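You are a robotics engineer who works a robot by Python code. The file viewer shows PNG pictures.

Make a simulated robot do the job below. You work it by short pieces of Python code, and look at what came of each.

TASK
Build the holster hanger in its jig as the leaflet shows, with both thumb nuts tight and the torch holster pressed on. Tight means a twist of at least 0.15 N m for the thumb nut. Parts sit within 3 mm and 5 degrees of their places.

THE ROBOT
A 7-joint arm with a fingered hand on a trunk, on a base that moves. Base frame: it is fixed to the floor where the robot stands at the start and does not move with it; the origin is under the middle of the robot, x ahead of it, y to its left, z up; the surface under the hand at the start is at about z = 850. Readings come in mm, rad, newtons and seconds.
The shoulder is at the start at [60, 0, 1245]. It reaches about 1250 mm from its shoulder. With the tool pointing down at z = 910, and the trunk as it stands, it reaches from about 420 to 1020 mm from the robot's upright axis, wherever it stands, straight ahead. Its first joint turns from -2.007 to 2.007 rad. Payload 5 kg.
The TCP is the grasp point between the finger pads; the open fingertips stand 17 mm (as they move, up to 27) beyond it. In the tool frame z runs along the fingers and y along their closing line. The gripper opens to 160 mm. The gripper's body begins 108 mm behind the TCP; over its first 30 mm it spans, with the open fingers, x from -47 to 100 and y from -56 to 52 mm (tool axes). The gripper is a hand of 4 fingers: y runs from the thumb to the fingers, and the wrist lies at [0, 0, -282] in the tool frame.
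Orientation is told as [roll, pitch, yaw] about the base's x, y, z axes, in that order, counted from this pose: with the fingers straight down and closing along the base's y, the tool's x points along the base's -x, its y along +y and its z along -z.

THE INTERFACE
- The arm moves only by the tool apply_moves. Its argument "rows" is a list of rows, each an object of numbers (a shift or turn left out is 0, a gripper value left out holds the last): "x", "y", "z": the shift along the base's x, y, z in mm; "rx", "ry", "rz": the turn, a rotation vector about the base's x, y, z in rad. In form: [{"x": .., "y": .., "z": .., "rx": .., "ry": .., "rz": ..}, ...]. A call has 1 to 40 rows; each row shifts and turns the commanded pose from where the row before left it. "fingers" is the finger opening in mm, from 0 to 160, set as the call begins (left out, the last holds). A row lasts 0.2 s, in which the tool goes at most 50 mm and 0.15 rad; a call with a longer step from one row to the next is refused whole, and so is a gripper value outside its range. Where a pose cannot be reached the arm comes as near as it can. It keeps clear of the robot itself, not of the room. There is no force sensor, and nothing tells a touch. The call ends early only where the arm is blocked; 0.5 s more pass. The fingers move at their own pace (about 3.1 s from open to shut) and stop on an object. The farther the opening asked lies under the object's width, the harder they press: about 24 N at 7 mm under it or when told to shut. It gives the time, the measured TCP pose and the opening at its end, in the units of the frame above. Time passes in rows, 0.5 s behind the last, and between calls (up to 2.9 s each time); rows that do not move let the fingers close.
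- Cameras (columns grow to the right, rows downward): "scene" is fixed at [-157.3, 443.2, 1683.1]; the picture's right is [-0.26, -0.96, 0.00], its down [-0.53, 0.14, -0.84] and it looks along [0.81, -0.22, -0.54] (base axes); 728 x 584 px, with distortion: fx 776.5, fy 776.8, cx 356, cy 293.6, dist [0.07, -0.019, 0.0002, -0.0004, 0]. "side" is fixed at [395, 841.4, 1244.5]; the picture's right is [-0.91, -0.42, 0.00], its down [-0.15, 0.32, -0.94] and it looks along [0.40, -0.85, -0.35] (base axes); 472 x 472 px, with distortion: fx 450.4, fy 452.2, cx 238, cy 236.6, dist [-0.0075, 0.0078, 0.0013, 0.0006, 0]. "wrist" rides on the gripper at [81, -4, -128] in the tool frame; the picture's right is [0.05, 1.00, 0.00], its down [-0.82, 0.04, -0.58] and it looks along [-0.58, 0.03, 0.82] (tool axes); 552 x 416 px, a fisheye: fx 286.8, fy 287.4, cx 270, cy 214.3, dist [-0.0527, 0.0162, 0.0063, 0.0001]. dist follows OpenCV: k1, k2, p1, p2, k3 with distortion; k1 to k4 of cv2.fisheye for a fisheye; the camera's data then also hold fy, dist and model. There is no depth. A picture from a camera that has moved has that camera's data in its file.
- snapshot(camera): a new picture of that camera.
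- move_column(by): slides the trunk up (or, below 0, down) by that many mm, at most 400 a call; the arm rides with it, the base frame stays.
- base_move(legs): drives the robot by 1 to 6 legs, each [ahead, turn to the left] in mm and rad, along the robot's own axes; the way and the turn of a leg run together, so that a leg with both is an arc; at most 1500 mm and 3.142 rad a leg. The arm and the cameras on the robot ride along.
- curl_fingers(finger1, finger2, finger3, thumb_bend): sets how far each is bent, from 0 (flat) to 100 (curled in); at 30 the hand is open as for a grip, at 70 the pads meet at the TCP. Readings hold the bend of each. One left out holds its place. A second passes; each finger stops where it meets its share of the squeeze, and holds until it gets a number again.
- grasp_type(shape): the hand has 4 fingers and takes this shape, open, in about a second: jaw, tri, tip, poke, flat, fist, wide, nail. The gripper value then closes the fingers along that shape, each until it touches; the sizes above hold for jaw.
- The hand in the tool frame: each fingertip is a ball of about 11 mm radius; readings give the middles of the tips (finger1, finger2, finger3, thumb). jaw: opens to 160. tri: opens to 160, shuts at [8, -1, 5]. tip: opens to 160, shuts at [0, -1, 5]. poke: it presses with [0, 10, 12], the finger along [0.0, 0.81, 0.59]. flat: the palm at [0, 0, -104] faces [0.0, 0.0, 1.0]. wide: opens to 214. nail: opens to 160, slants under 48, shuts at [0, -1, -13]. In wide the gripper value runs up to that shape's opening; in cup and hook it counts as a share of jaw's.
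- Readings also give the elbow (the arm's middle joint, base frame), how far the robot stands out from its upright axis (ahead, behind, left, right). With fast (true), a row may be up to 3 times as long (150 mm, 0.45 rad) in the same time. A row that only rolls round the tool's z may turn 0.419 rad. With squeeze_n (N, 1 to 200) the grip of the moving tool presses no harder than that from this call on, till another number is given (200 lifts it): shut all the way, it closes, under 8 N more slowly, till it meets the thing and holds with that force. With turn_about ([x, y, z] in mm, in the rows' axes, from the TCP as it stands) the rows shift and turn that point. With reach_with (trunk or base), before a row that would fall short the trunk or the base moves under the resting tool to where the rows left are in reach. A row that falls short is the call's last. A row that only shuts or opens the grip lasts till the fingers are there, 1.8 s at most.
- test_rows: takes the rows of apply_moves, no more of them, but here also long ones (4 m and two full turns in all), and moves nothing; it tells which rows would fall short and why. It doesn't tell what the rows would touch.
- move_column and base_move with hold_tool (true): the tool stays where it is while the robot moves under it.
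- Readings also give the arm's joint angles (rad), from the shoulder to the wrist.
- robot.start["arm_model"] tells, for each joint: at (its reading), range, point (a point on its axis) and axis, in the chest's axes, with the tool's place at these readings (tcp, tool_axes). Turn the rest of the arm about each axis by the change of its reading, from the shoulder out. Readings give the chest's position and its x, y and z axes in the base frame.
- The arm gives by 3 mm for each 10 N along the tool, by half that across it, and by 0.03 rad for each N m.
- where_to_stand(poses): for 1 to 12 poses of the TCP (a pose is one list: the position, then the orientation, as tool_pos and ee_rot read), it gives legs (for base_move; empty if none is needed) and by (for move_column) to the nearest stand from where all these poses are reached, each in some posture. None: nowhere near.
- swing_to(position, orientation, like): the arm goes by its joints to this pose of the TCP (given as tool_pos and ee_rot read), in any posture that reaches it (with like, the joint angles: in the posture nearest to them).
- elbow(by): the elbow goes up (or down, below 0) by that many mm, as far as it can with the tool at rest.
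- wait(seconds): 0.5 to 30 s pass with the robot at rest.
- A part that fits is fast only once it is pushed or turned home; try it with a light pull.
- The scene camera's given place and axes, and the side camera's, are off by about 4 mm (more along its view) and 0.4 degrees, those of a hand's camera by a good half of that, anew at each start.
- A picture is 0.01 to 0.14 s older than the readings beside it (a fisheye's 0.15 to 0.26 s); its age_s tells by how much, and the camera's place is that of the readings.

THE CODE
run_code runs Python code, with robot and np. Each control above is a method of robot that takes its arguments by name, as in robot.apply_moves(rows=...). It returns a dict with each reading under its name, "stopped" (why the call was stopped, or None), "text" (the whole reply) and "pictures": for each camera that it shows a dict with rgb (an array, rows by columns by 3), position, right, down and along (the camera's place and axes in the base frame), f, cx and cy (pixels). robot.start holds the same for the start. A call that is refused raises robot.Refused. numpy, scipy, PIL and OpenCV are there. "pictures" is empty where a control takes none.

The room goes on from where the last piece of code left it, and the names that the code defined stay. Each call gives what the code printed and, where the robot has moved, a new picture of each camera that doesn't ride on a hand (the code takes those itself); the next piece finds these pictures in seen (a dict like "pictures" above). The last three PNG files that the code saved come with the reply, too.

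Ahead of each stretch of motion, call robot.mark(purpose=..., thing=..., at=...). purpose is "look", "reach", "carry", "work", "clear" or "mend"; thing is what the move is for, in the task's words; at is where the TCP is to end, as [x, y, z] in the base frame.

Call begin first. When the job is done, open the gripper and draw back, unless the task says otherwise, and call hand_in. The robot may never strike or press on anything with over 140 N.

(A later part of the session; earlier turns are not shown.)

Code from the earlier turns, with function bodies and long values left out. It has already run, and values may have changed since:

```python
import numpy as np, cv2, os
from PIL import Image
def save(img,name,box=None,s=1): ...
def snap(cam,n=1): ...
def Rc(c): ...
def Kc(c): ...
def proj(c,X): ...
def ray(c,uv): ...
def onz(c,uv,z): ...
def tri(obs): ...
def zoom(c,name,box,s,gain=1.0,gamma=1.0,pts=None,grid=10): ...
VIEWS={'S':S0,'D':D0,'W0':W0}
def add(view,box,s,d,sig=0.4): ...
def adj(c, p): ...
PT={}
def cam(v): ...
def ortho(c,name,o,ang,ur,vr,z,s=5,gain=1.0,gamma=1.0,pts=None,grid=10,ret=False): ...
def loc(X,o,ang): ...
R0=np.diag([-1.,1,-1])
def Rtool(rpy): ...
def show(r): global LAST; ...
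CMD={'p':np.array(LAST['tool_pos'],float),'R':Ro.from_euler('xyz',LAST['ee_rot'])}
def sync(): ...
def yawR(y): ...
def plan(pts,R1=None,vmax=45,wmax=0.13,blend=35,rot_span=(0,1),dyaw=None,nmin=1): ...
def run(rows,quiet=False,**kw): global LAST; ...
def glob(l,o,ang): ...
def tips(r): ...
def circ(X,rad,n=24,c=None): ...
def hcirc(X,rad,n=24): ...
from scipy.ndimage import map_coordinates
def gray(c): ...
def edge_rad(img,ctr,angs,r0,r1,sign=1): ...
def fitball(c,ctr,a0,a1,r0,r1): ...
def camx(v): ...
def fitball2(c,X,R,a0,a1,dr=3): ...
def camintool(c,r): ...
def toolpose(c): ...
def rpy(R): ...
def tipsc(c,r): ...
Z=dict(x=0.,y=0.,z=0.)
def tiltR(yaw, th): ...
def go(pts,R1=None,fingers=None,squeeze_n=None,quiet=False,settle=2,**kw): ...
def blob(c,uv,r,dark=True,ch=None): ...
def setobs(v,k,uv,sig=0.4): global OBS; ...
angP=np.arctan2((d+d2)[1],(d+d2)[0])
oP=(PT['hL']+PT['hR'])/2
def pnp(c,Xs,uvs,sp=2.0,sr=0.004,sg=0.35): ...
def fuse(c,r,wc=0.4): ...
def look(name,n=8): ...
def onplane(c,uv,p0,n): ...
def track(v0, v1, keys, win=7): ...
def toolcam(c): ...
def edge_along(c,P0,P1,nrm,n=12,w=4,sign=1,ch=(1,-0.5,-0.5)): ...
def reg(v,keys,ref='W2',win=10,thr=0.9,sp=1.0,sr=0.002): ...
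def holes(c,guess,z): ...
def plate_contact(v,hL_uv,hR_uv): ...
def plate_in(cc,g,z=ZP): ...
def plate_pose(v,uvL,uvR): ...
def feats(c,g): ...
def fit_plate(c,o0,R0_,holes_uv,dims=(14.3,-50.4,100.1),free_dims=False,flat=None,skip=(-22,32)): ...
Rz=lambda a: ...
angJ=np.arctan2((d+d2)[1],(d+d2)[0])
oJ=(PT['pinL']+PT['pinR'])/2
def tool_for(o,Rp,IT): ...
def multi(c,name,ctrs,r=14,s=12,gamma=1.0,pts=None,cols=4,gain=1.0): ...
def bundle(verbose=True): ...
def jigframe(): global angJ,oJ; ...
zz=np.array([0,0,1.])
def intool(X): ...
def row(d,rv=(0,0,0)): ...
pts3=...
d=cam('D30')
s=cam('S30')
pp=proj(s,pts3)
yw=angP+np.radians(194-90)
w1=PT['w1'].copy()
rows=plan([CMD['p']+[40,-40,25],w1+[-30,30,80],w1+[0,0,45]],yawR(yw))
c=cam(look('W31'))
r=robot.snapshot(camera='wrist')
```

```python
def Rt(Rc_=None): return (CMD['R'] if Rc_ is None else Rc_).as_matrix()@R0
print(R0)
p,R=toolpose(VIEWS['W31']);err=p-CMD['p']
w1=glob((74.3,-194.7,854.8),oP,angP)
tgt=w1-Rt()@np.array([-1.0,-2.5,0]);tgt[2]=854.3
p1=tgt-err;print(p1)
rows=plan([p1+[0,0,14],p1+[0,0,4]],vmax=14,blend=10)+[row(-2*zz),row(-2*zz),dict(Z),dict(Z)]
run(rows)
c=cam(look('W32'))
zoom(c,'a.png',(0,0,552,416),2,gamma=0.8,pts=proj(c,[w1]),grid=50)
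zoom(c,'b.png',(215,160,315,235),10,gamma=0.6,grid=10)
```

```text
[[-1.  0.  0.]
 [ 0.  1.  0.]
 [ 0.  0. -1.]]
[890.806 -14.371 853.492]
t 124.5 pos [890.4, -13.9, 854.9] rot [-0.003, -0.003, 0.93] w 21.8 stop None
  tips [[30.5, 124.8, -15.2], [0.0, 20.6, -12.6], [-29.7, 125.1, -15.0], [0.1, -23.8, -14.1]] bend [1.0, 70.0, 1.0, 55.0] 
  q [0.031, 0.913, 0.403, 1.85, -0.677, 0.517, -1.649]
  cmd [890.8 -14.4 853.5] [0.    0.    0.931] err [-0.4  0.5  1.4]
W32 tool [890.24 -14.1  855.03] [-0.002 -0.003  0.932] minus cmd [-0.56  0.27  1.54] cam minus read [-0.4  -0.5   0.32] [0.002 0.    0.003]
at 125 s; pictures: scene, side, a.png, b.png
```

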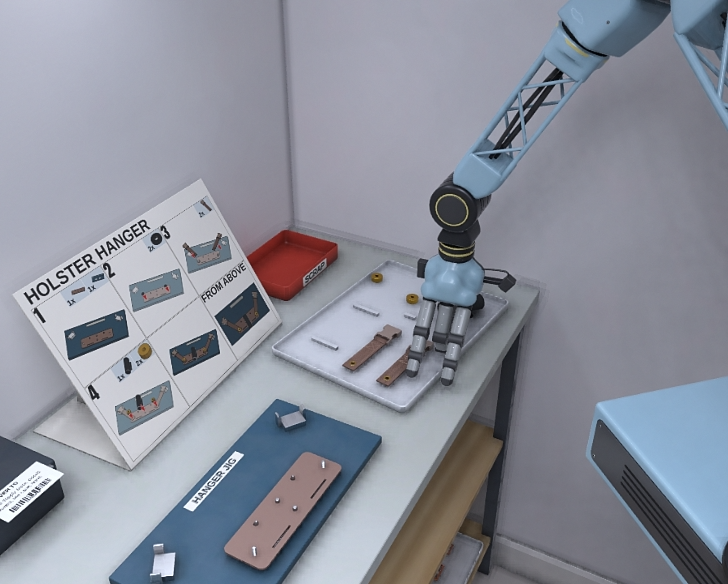

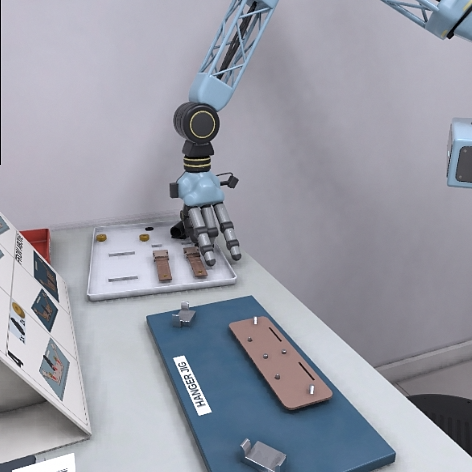

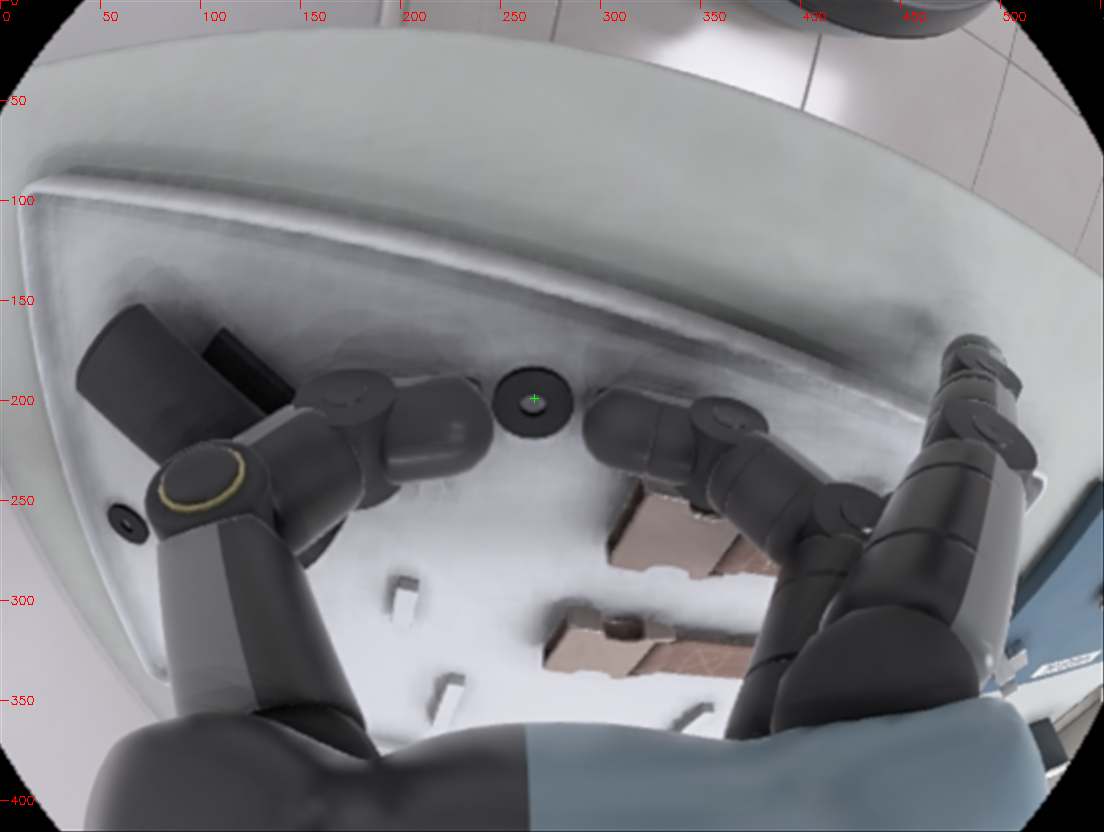

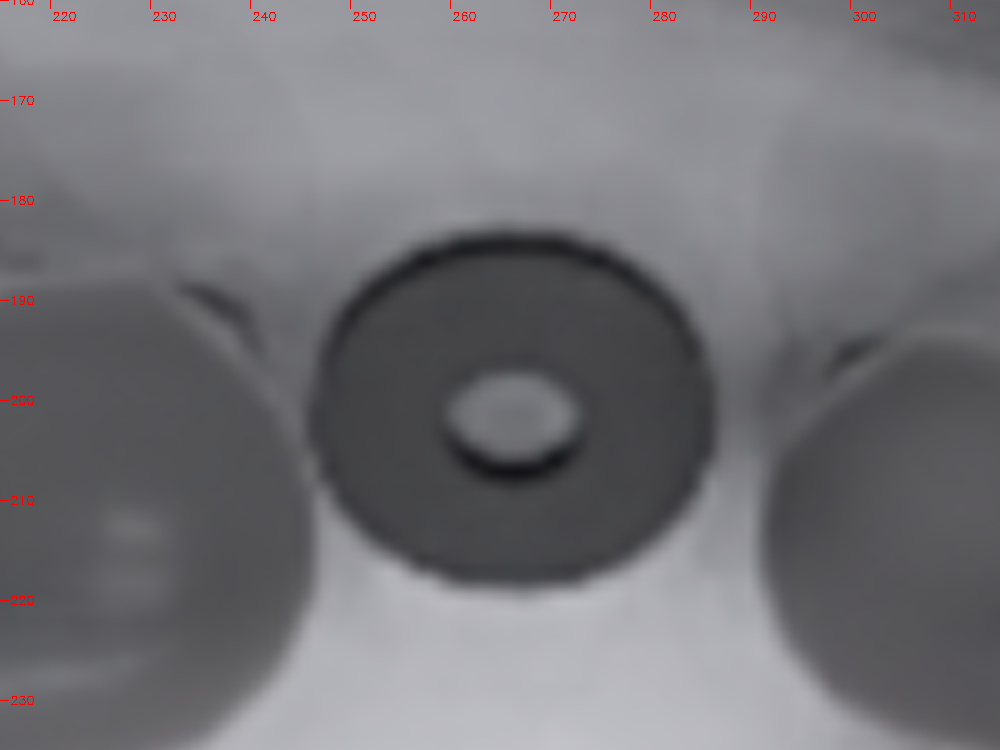

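```python
run([row(-0.8*zz),dict(Z),dict(Z),dict(Z),dict(Z)],fingers=0,squeeze_n=5)
c=cam(look('W33'))
zoom(c,'a.png',(0,0,552,416),2,gamma=0.8,grid=50)
zoom(c,'b.png',(215,160,315,235),10,gamma=0.6,grid=10)
```

```text
t 126.5 pos [890.4, -12.2, 854.7] rot [0.016, -0.004, 0.935] w 12.2 stop None
  tips [[30.1, 108.0, -3.2], [0.2, 15.8, -11.6], [-30.2, 113.1, -6.1], [-0.2, -19.7, -13.7]] bend [16.0, 72.0, 12.0, 57.0] 
  q [0.052, 0.92, 0.424, 1.843, -0.665, 0.531, -1.672]
  cmd [890.8 -14.4 852.7] [0.    0.    0.931] err [-0.4  2.2  2. ]
W33 tool [889.4  -12.28 854.17] [ 0.017 -0.004  0.936] minus cmd [-1.41  2.09  1.48] cam minus read [-2.51 -0.21 -1.33] [0.001 0.001 0.002]
at 127 s; pictures: scene, side, a.png, b.png
```

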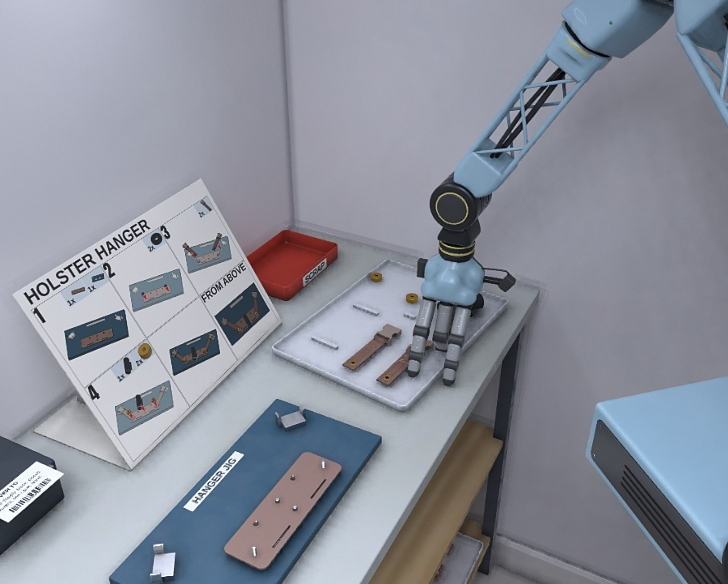

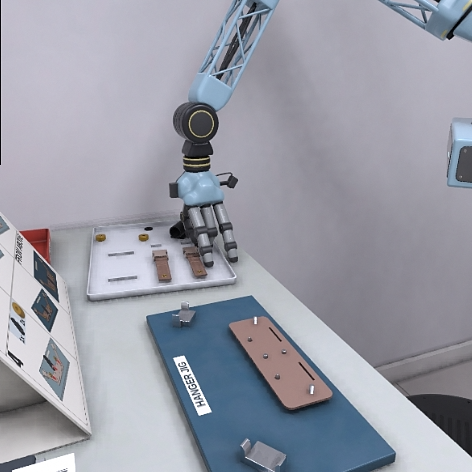

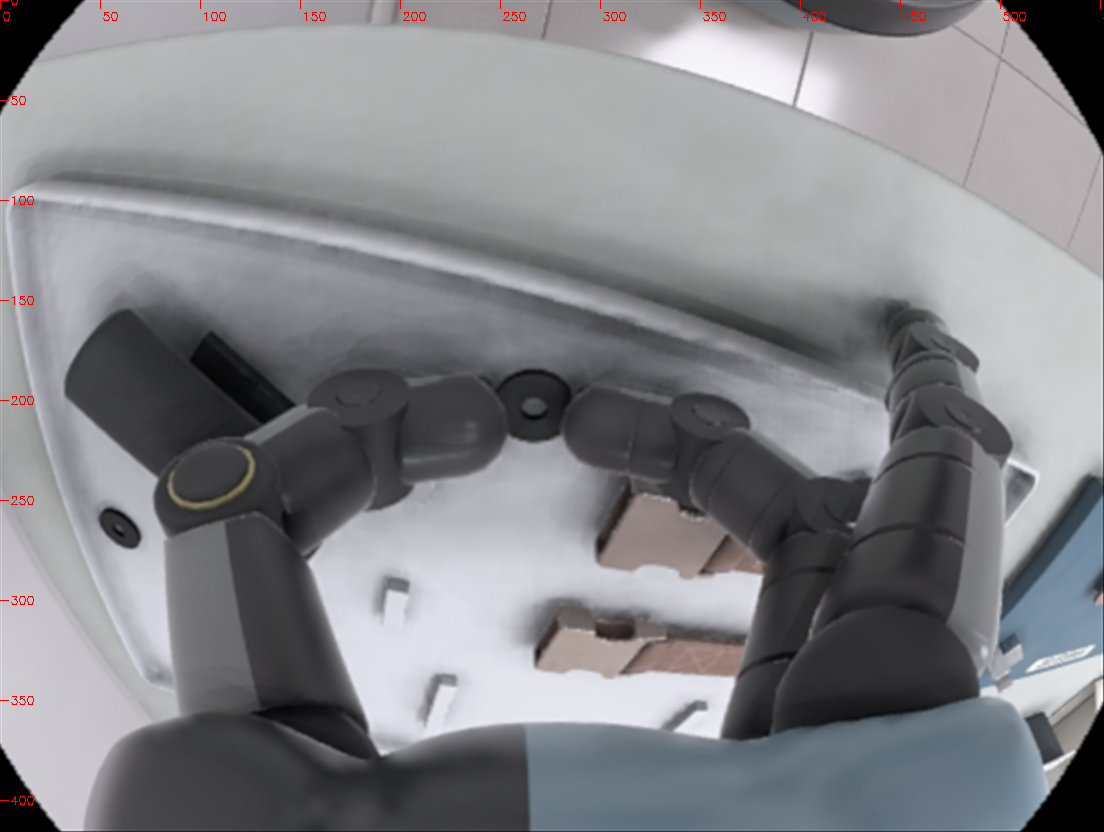

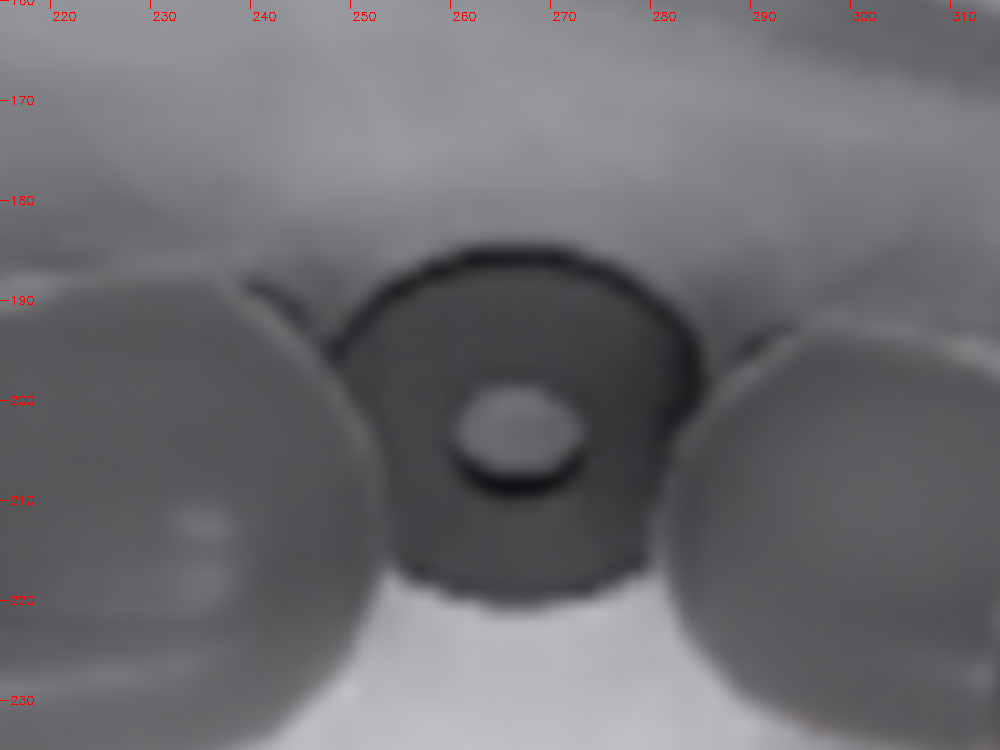

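```python
stL=glob((-85.3,-25.6,876.4),oJ,angJ);stR=glob((84.9,-26.0,876.4),oJ,angJ)
robot.mark(purpose='carry',thing='washer',at=[float(stL[0]),float(stL[1]),878.0])
run([row(4*zz),row(8*zz),row(8*zz),row(8*zz),row(8*zz)])
c=cam(look('W34'))
zoom(c,'a.png',(0,0,552,416),2,gamma=0.8,grid=50)
zoom(c,'b.png',(215,160,315,235),10,gamma=0.6,grid=10)
s=cam(snap('scene',8));s0=cam('S30')
a=ortho(s,None,oP,angP,(-150,260),(-250,70),856,s=2,grid=20,ret=True);b=ortho(s0,None,oP,angP,(-150,260),(-250,70),856,s=2,grid=20,ret=True)
im=a.copy();im[...,0]=b[...,0];Image.fromarray(im).save('c.png')
```

```text
t 128.0 pos [891.1, -16.0, 888.1] rot [-0.001, -0.003, 0.931] w 12.1 stop None
  tips [[29.2, 109.9, -2.8], [0.2, 15.8, -11.6], [-30.2, 109.3, -2.9], [-0.2, -19.7, -13.7]] bend [15.0, 72.0, 15.0, 57.0] 
  q [0.063, 0.862, 0.443, 1.861, -0.648, 0.565, -1.676]
  cmd [890.8 -14.4 888.7] [0.    0.    0.931] err [ 0.3 -1.6 -0.6]
W34 tool [891.08 -15.52 888.67] [ 0.    -0.003  0.933] minus cmd [ 0.28 -1.15 -0.02] cam minus read [-0.05  1.19  1.43] [0.002 0.    0.003]
at 128 s; pictures: scene, side, a.png, b.png, c.png
```

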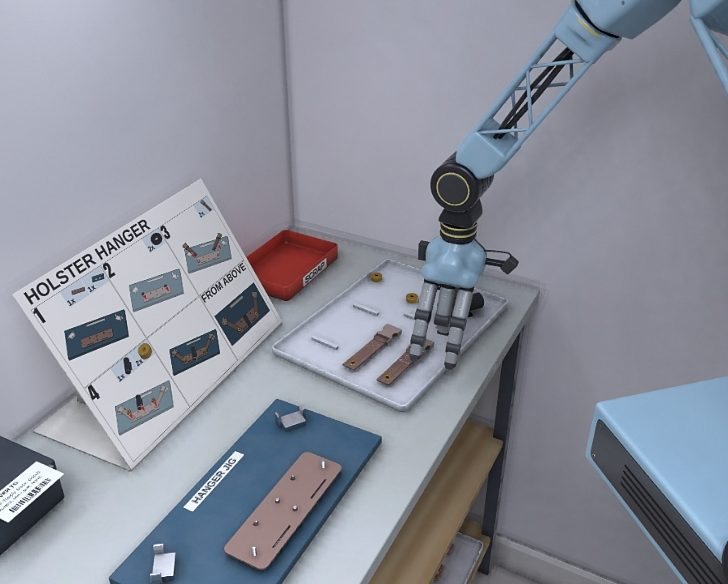

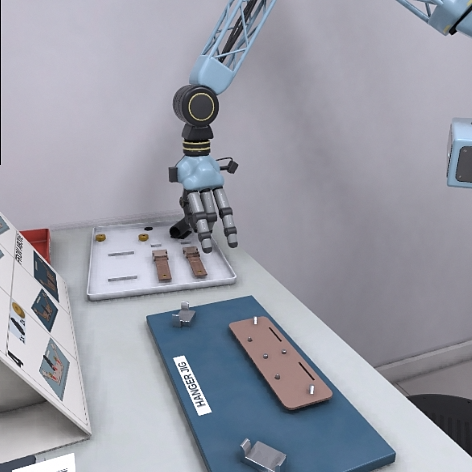

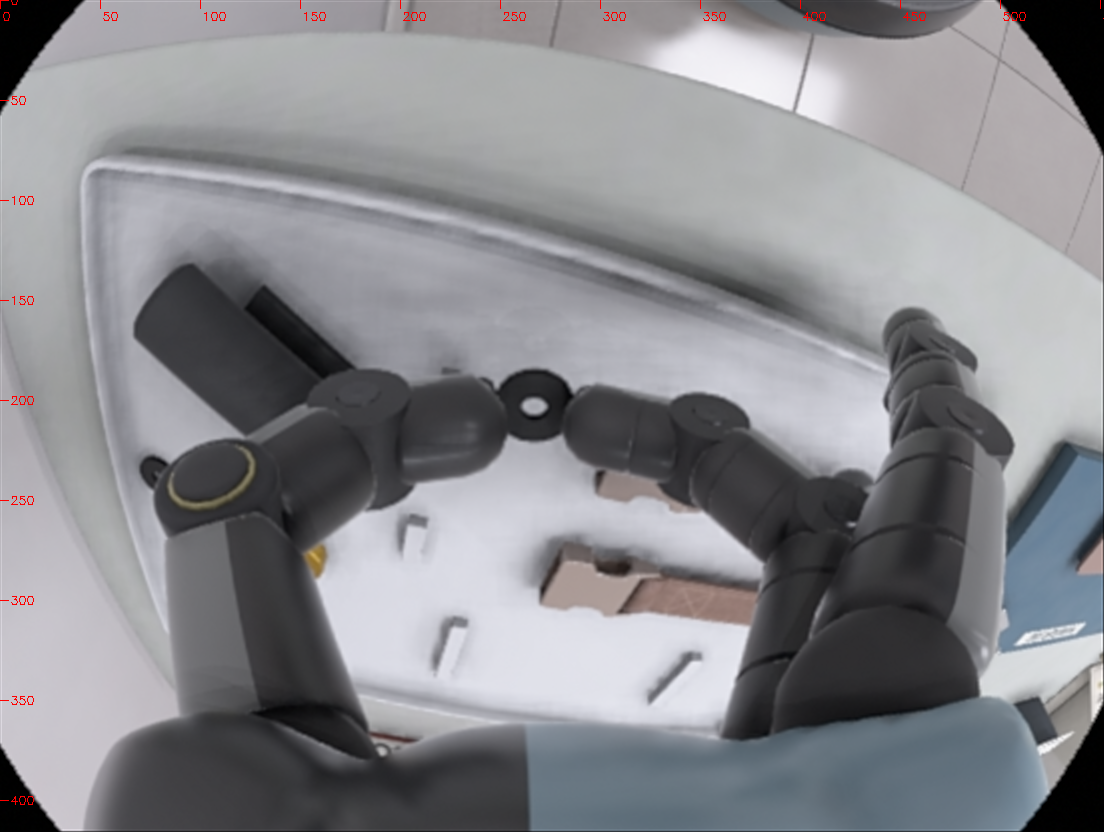

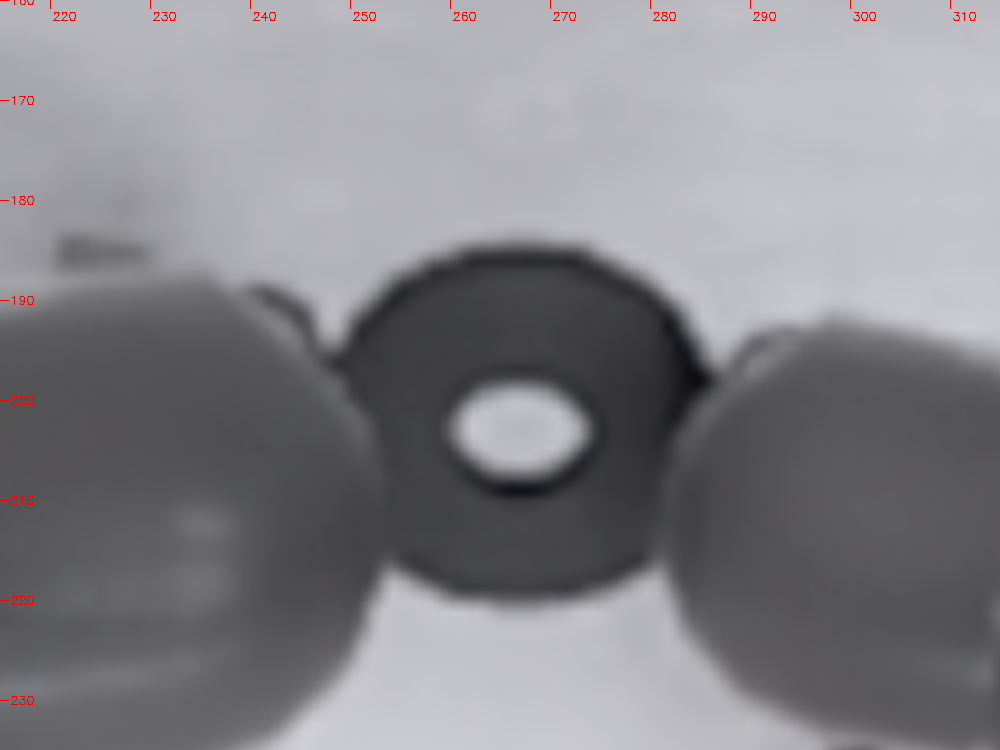

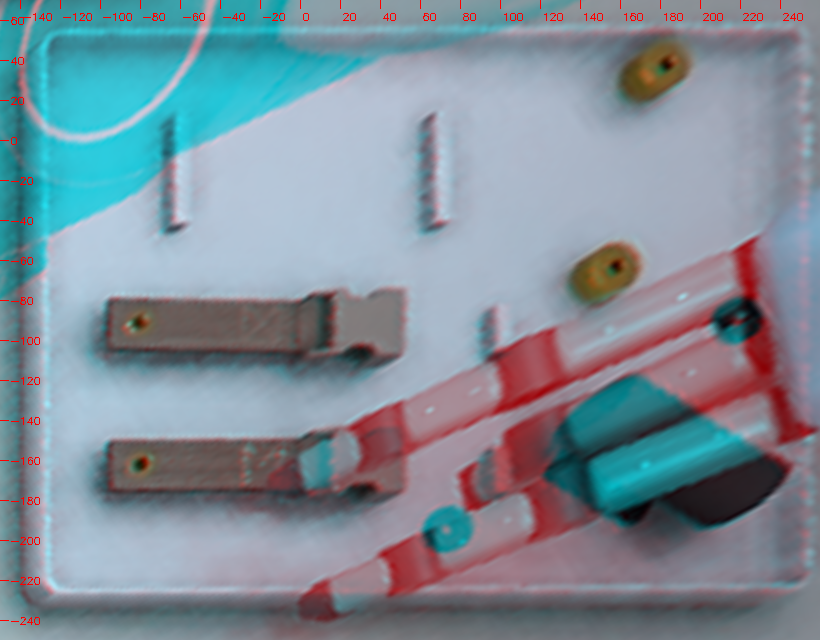

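```python
VIEWS['D34']=snap('side',12);VIEWS['S34']=snap('scene',12)
d=cam('D34');s=cam('S34')
ims=[]
for v in ['D34','S34','W29','W30']:
    cc=cam(v);pp=proj(cc,pts3)
    multi(cc,'_m.png',[(pp[0]+pp[1])/2,(pp[2]+pp[3])/2],r=12,s=16,cols=2,pts=pp,gamma=0.9);ims.append(np.array(Image.open('_m.png')))
os.remove('_m.png')
Image.fromarray(np.vstack(ims[:2])).save('a.png');Image.fromarray(np.vstack(ims[2:])).save('b.png')
```

```text
at 128 s; pictures: a.png, b.png
```

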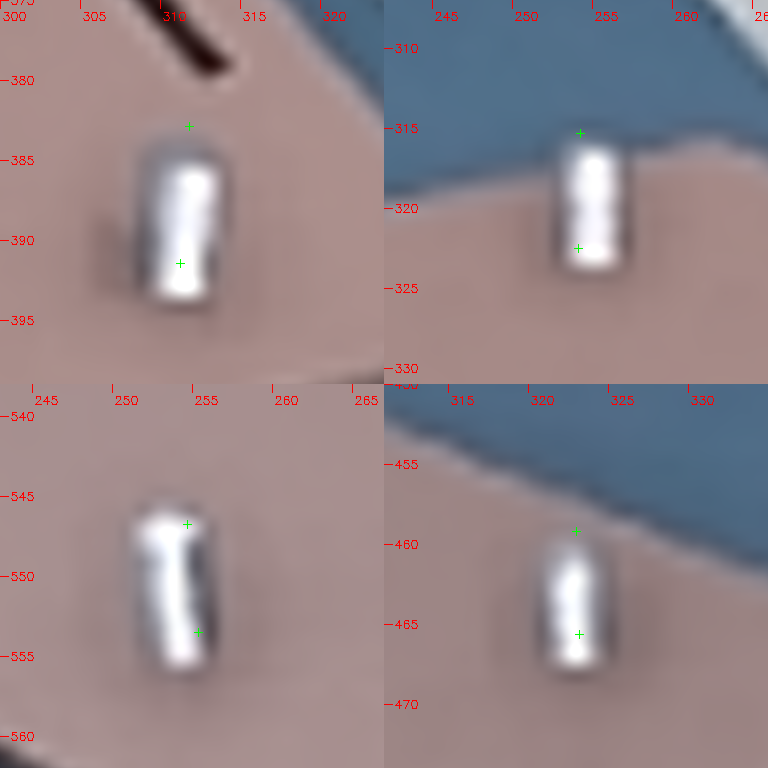

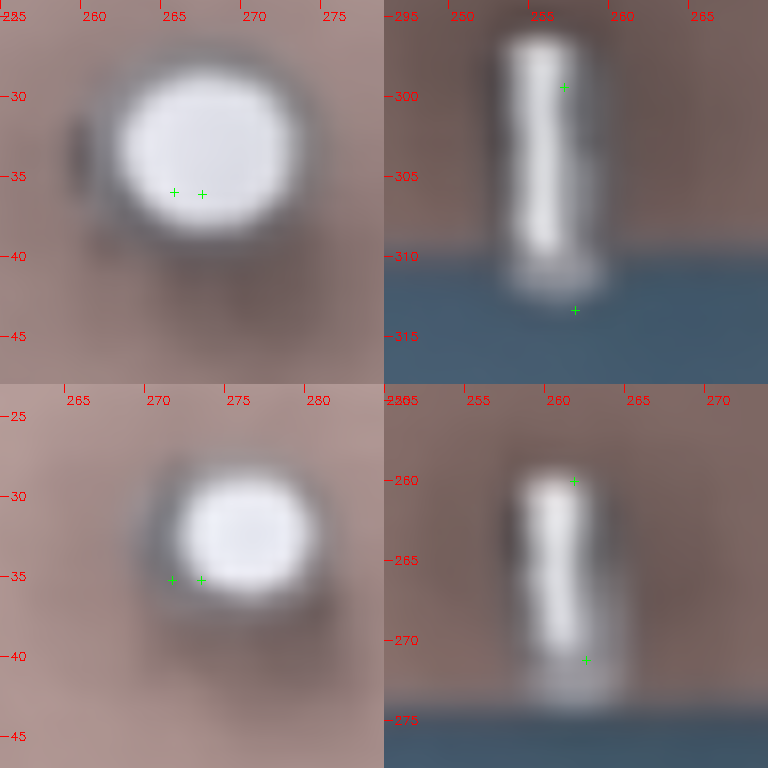

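```python
for nm,o in [('L',[('D34',(311.5,384.2)),('S34',(253.4,547.0)),('W29',(267.9,33.3)),('W30',(276.4,32.4))]),('R',[('D34',(254.9,315.6)),('S34',(323.1,460.0)),('W29',(256.8,311.0)),('W30',(262.0,272.3))])]:
    X,e=tri([(cam(v),uv) for v,uv in o]);print(nm,loc(X,oJ,angJ).round(2),e)
tc=toolcam(VIEWS['W34'])
uvh=blob(cam('W34'),(267,203),10,dark=False);print(uvh)
for z in (0,-1.4,-3): print(z,onz(tc,uvh,z)[0].round(2))
# thickness from see-through hole
g=gray(cam('W34'))
for nm,(a,b) in {'h':((252,uvh[1]),(282,uvh[1])),'v':((uvh[0],176),(uvh[0],228))}.items():
    t=np.linspace(0,1,521);P=np.outer(1-t,a)+np.outer(t,b);pr=map_coordinates(g,[P[:,1],P[:,0]],order=3);th=(np.percentile(pr,10)+np.percentile(pr,92))/2
    ii=np.where(np.diff((pr>th)*1)!=0)[0];print(nm,P[ii].round(1),onz(tc,P[ii],-1.4).round(2))
```

```text
L [-86.33 -25.02 888.78] [array([ 0.18, -0.28]), array([0.03, 0.33]), array([ 2.42, -0.27]), array([-0.83,  0.62])]
R [ 84.65 -26.67 888.51] [array([-0.16,  0.03]), array([ 0.16, -0.23]), array([0.14, 1.59]), array([-0.24, -1.78])]
[266.87  202.884]
0 [-1.79 -1.12  0.  ]
-1.4 [-0.88 -1.15 -1.4 ]
-3 [ 0.16 -1.18 -3.  ]
h [[260.7 202.9]
 [273.3 202.9]] [[-1.06 -4.47 -1.4 ]
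 [-0.69  2.28 -1.4 ]]
v [[266.9 184. ]
 [266.9 198.7]
 [266.9 206.9]
 [266.9 220.6]] [[ 10.66  -1.72  -1.4 ]
 [  1.76  -1.28  -1.4 ]
 [ -3.46  -1.02  -1.4 ]
 [-12.64  -0.57  -1.4 ]]
at 128 s; pictures: none, as the robot has not moved
```

```python
stL=glob((-85.8,-25.3,888.6),oJ,angJ);stR=glob((84.6,-26.4,888.6),oJ,angJ)
R1=yawR(angJ+np.radians(15));wt=np.array([-0.9,-1.15,0])
p1=stR+5*zz-Rt(R1)@wt
robot.mark(purpose='carry',thing='washer',at=[float(p1[0]),float(p1[1]),877.0])
go([CMD['p']+[-10,12,45],p1+[25,-30,42],p1],R1,settle=3,rot_span=(0.05,0.85),blend=45)
c=cam(look('W35'))
zoom(c,'a.png',(0,0,552,416),2,gamma=0.8,grid=50)
zoom(c,'b.png',(235,165,305,235),12,gamma=0.7,grid=10,pts=proj(c,[stR,stR-12.2*zz]))
d=cam(snap('side',8));u=proj(d,stR)[0];zoom(d,'c.png',(u[0]-30,u[1]-30,u[0]+30,u[1]+20),14,gamma=0.7,pts=[u])
```

```text
t 131.9 pos [627.3, 281.5, 894.2] rot [0.004, 0.003, -0.487] w 11.7 stop None
  tips [[29.4, 109.8, -4.0], [0.2, 15.8, -11.6], [-30.2, 109.3, -2.9], [-0.2, -19.7, -13.7]] bend [15.0, 72.0, 15.0, 57.0] 
  q [-0.853, 0.75, 0.089, 1.981, -0.145, 0.412, -0.012]
  cmd [627.4 280.4 893.6] [ 0.     0.    -0.493] err [-0.1  1.1  0.6]
W35 tool [626.85 280.99 894.49] [ 0.003  0.003 -0.487] minus cmd [-0.54  0.58  0.89] cam minus read [-1.13 -1.28  0.73] [-0.002  0.001 -0.001]
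at 132 s; pictures: scene, side, a.png, b.png, c.png
```

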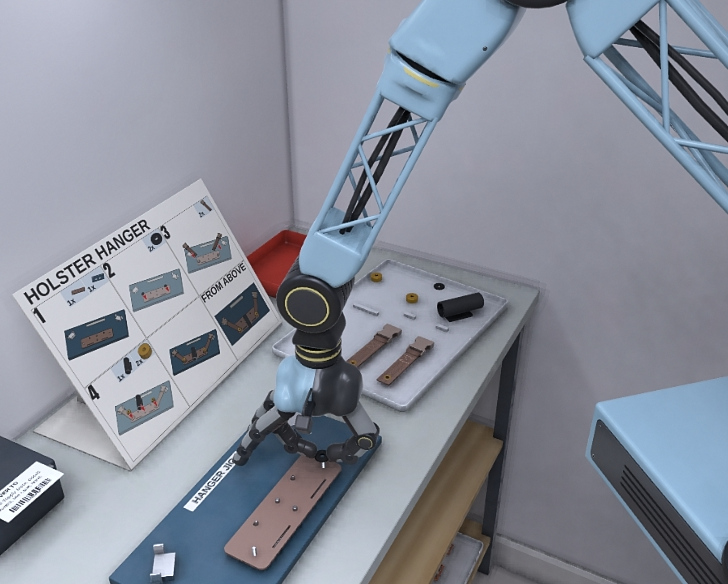

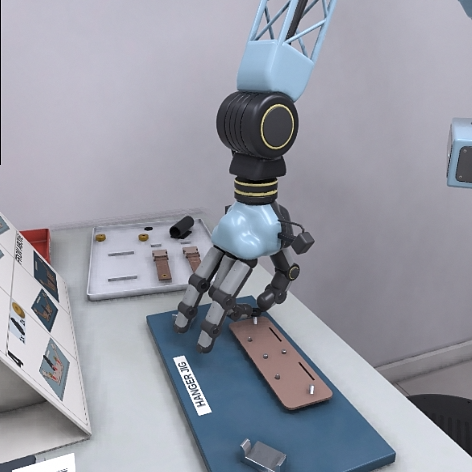

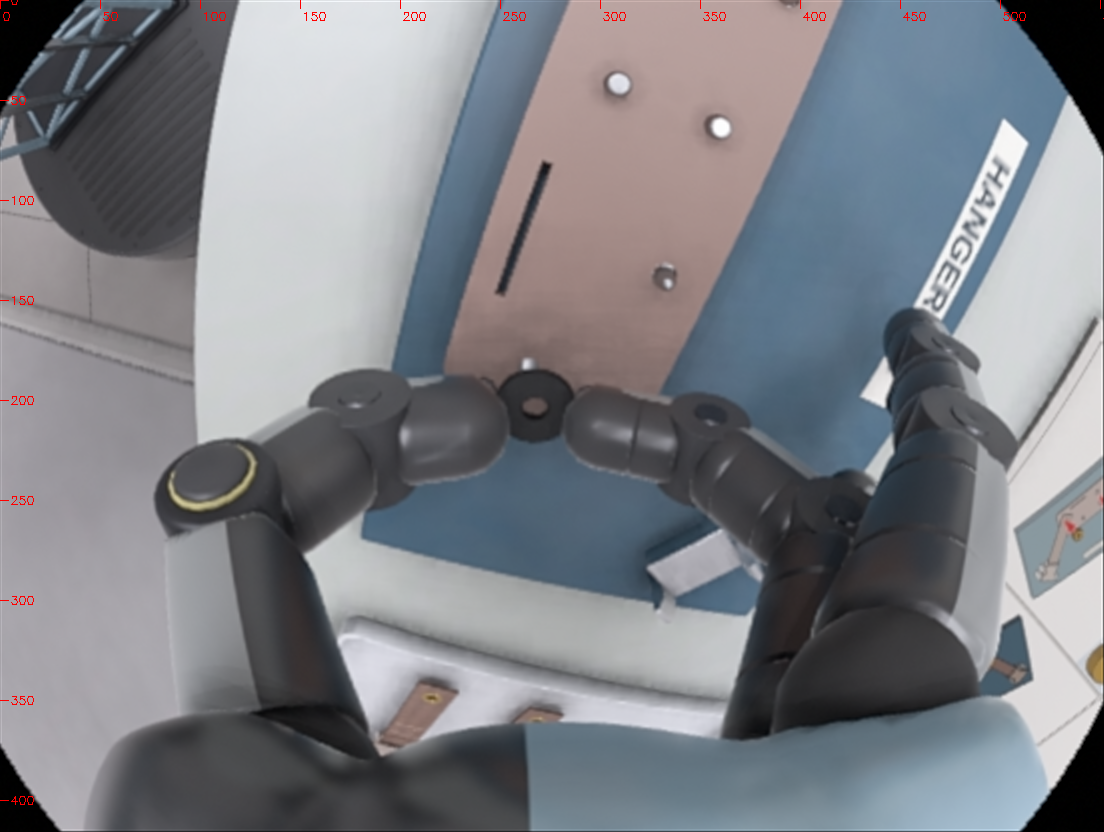

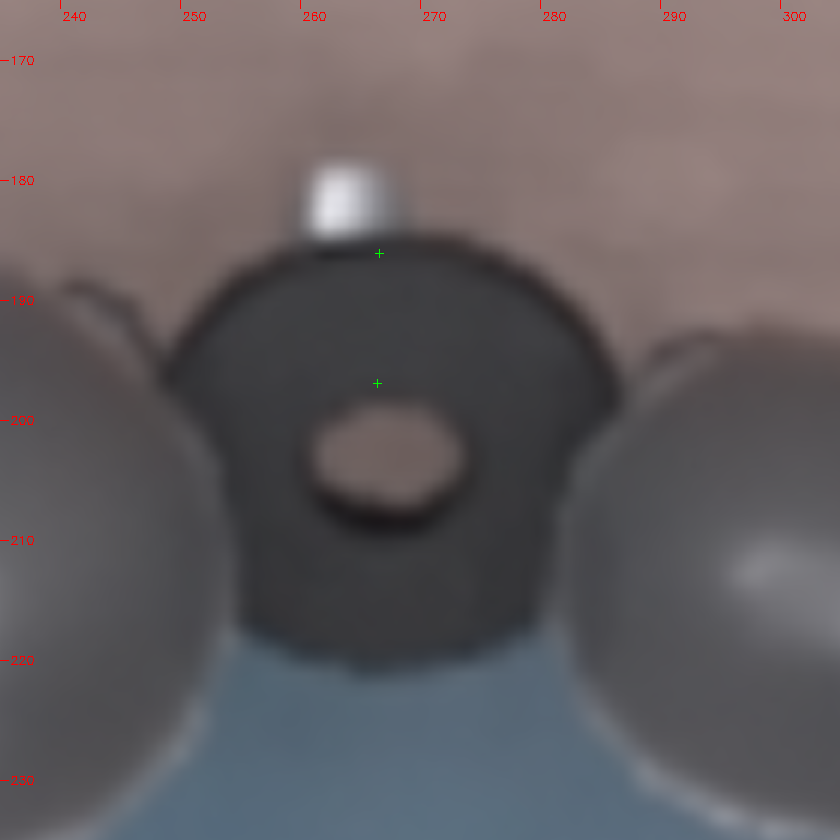

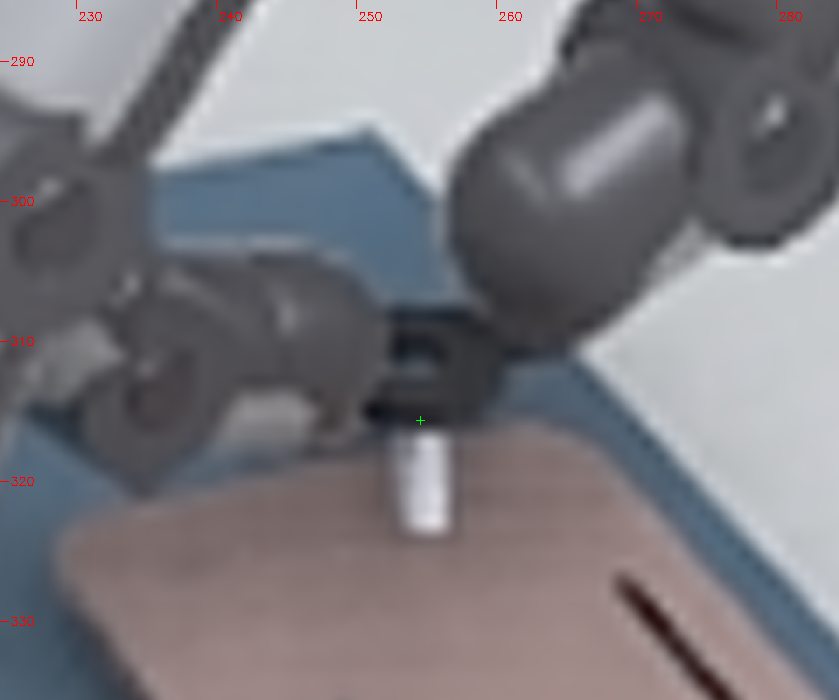

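```python
c=cam('W35');tc=toolcam(VIEWS['W35']);p,R=toolpose(VIEWS['W35'])
uvh=blob(c,(267,203),9,dark=False);print('hole',uvh,onz(tc,uvh,-1.4))
sb=onz(c,(264.6,178.7),876.4)[0];print('stud near edge',loc(sb,oJ,angJ),((sb-p)@R).round(2))
f={'sn_near':((309,41.7),881),'sn_far':((360,63.4),881),'pinR':((333.6,141),880.3)}
for k,(uv,z) in f.items():
    u=blob(c,uv,7 if k!='pinR' else 4,dark=False);print(k,u,loc(onz(c,u,z)[0],oJ,angJ).round(2))
pp=proj(c,pts3)
multi(c,'a.png',pp[[4,5,7,2]],r=14,s=14,cols=2,pts=pp)
ortho(c,'b.png',oJ,angJ,(-20,110),(-70,30),876.4,s=8,pts=pts3)
```

```text
hole [267.26  202.646] [[-0.717 -0.948 -1.4  ]]
stud near edge [ 80.262 -29.049 876.4  ] [ 3.18 -2.88 18.09]
sn_near [309.464  41.468] [ -1.98 -33.23 881.  ]
sn_far [360.418  63.535] [ -1.6   -5.31 881.  ]
pinR [333.945 141.408] [ 43.98  -1.28 880.3 ]
at 132 s; pictures: a.png, b.png
```

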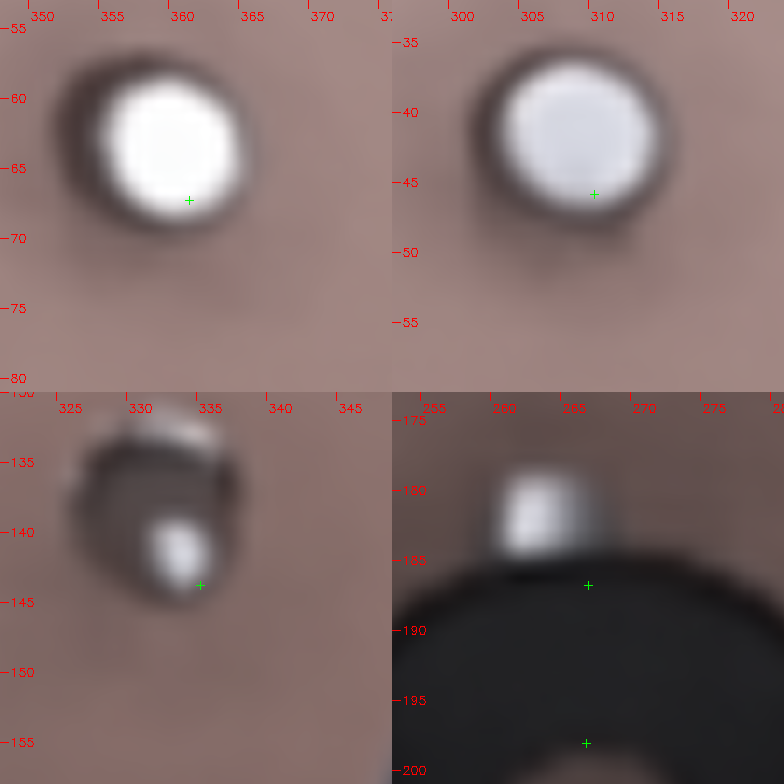

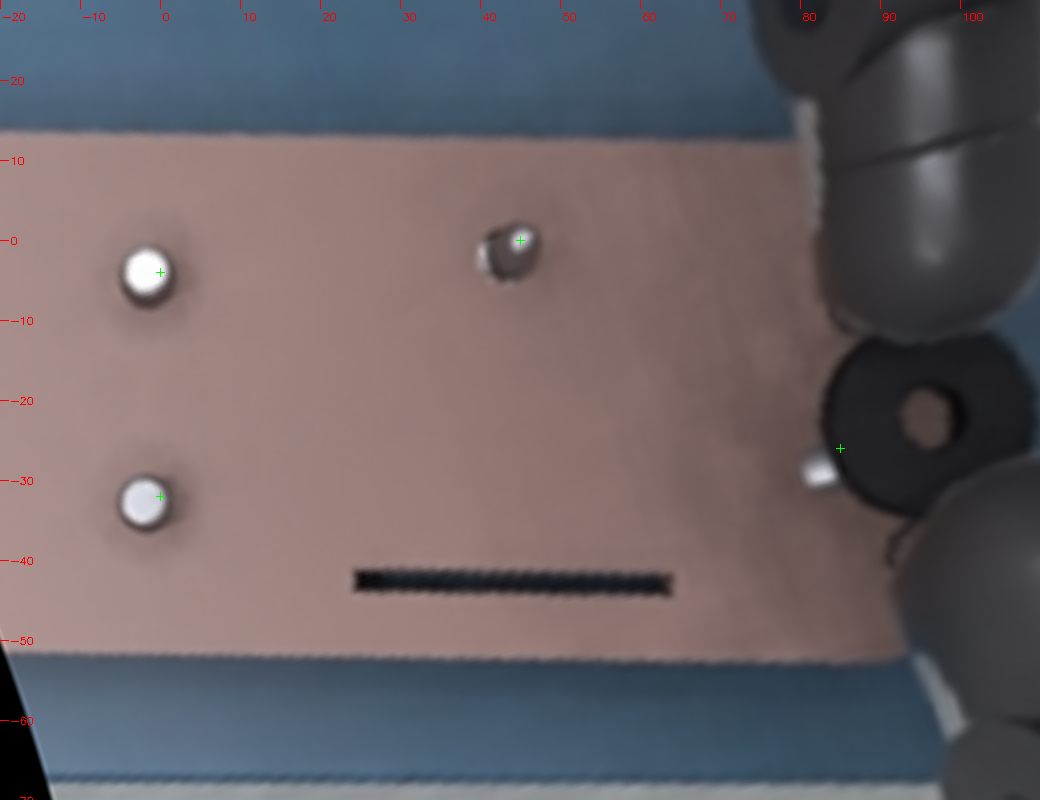

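```python
dd=Rt()@np.array([1.1,-1.75,0])
rows=[row(dd*0.7-0.7*zz),row(dd*0.3-1.3*zz),row(-2*zz),row(-2.5*zz),row(-3*zz),row(-3.5*zz),row(-2.5*zz),row(-1.3*zz),dict(Z)]
run(rows)
c=cam(look('W36'))
zoom(c,'b.png',(235,165,305,235),12,gamma=0.7,grid=10)
d=cam(snap('side',8));u=proj(d,stR)[0];zoom(d,'c.png',(u[0]-30,u[1]-30,u[0]+30,u[1]+20),14,gamma=0.7,pts=[u])
```

```text
t 134.1 pos [625.8, 282.1, 882.6] rot [0.007, 0.0, -0.486] w 11.7 stop None
  tips [[30.2, 100.7, 1.7], [-0.2, 12.1, -14.9], [-29.2, 100.6, 2.1], [0.4, -17.3, -15.6]] bend [22.0, 74.0, 22.0, 58.0] 
  q [-0.86, 0.771, 0.084, 1.981, -0.148, 0.389, -0.005]
  cmd [625.6 279.4 876.8] [ 0.     0.    -0.493] err [0.2 2.7 5.8]
W36 tool [625.52 282.21 882.6 ] [ 0.007  0.002 -0.485] minus cmd [-0.08  2.83  5.8 ] cam minus read [-0.71  0.29 -0.01] [-0.001  0.003  0.001]
at 134 s; pictures: scene, side, b.png, c.png
```

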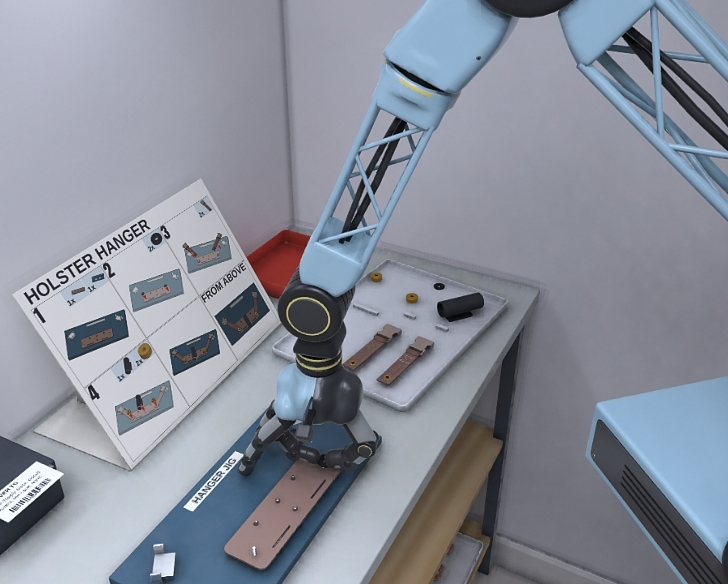

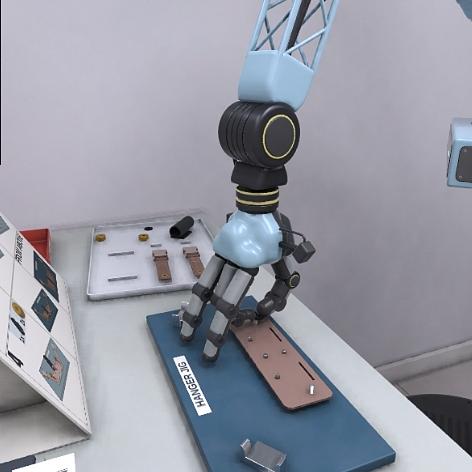

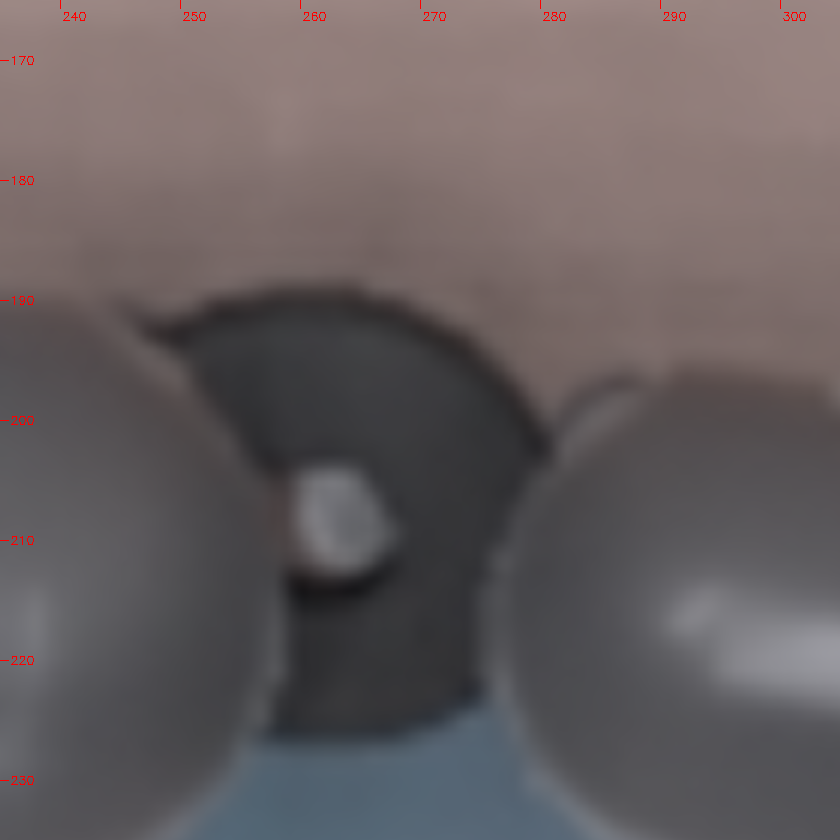

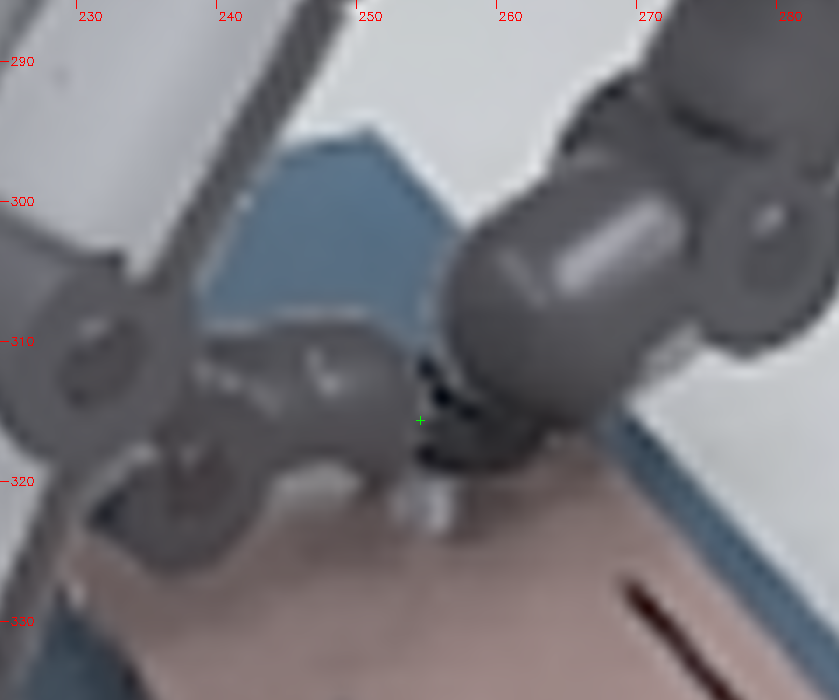

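```python
c=cam('W36');tc=toolcam(VIEWS['W36']);p,R=toolpose(VIEWS['W36'])
cs=snap('wrist',20);cs=dict(c,rgb=cs['rgb'])
zoom(cs,'a.png',(245,185,285,230),22,gamma=0.8,gain=1.8,grid=5,pts=proj(tc,hcirc((-1.3,-3.4,-6),2.5,12)))
s=cam(snap('scene',12));u=proj(s,stR)[0];zoom(s,'b.png',(u[0]-30,u[1]-25,u[0]+30,u[1]+20),14,gamma=0.6,pts=[u])
d=cam(snap('side',20));u=proj(d,stR)[0];zoom(d,'c.png',(u[0]-15,u[1]-15,u[0]+20,u[1]+12),26,gamma=0.7,gain=1.8,pts=[u],grid=5)
pp=proj(c,pts3)
for k,i,r in (('far',4,7),('near',5,7),('pin',7,4)):
    u=blob(c,pp[i]+[-1,-3],r,dark=False);print(k,u,loc(onz(c,u,881)[0],oJ,angJ).round(2))
```

```text
far [369.192  70.998] [ -1.45  -3.89 881.  ]
near [314.986  46.777] [ -1.79 -31.75 881.  ]
pin [340.007 153.88 ] [ 43.79   0.05 881.  ]
at 134 s; pictures: a.png, b.png, c.png
```

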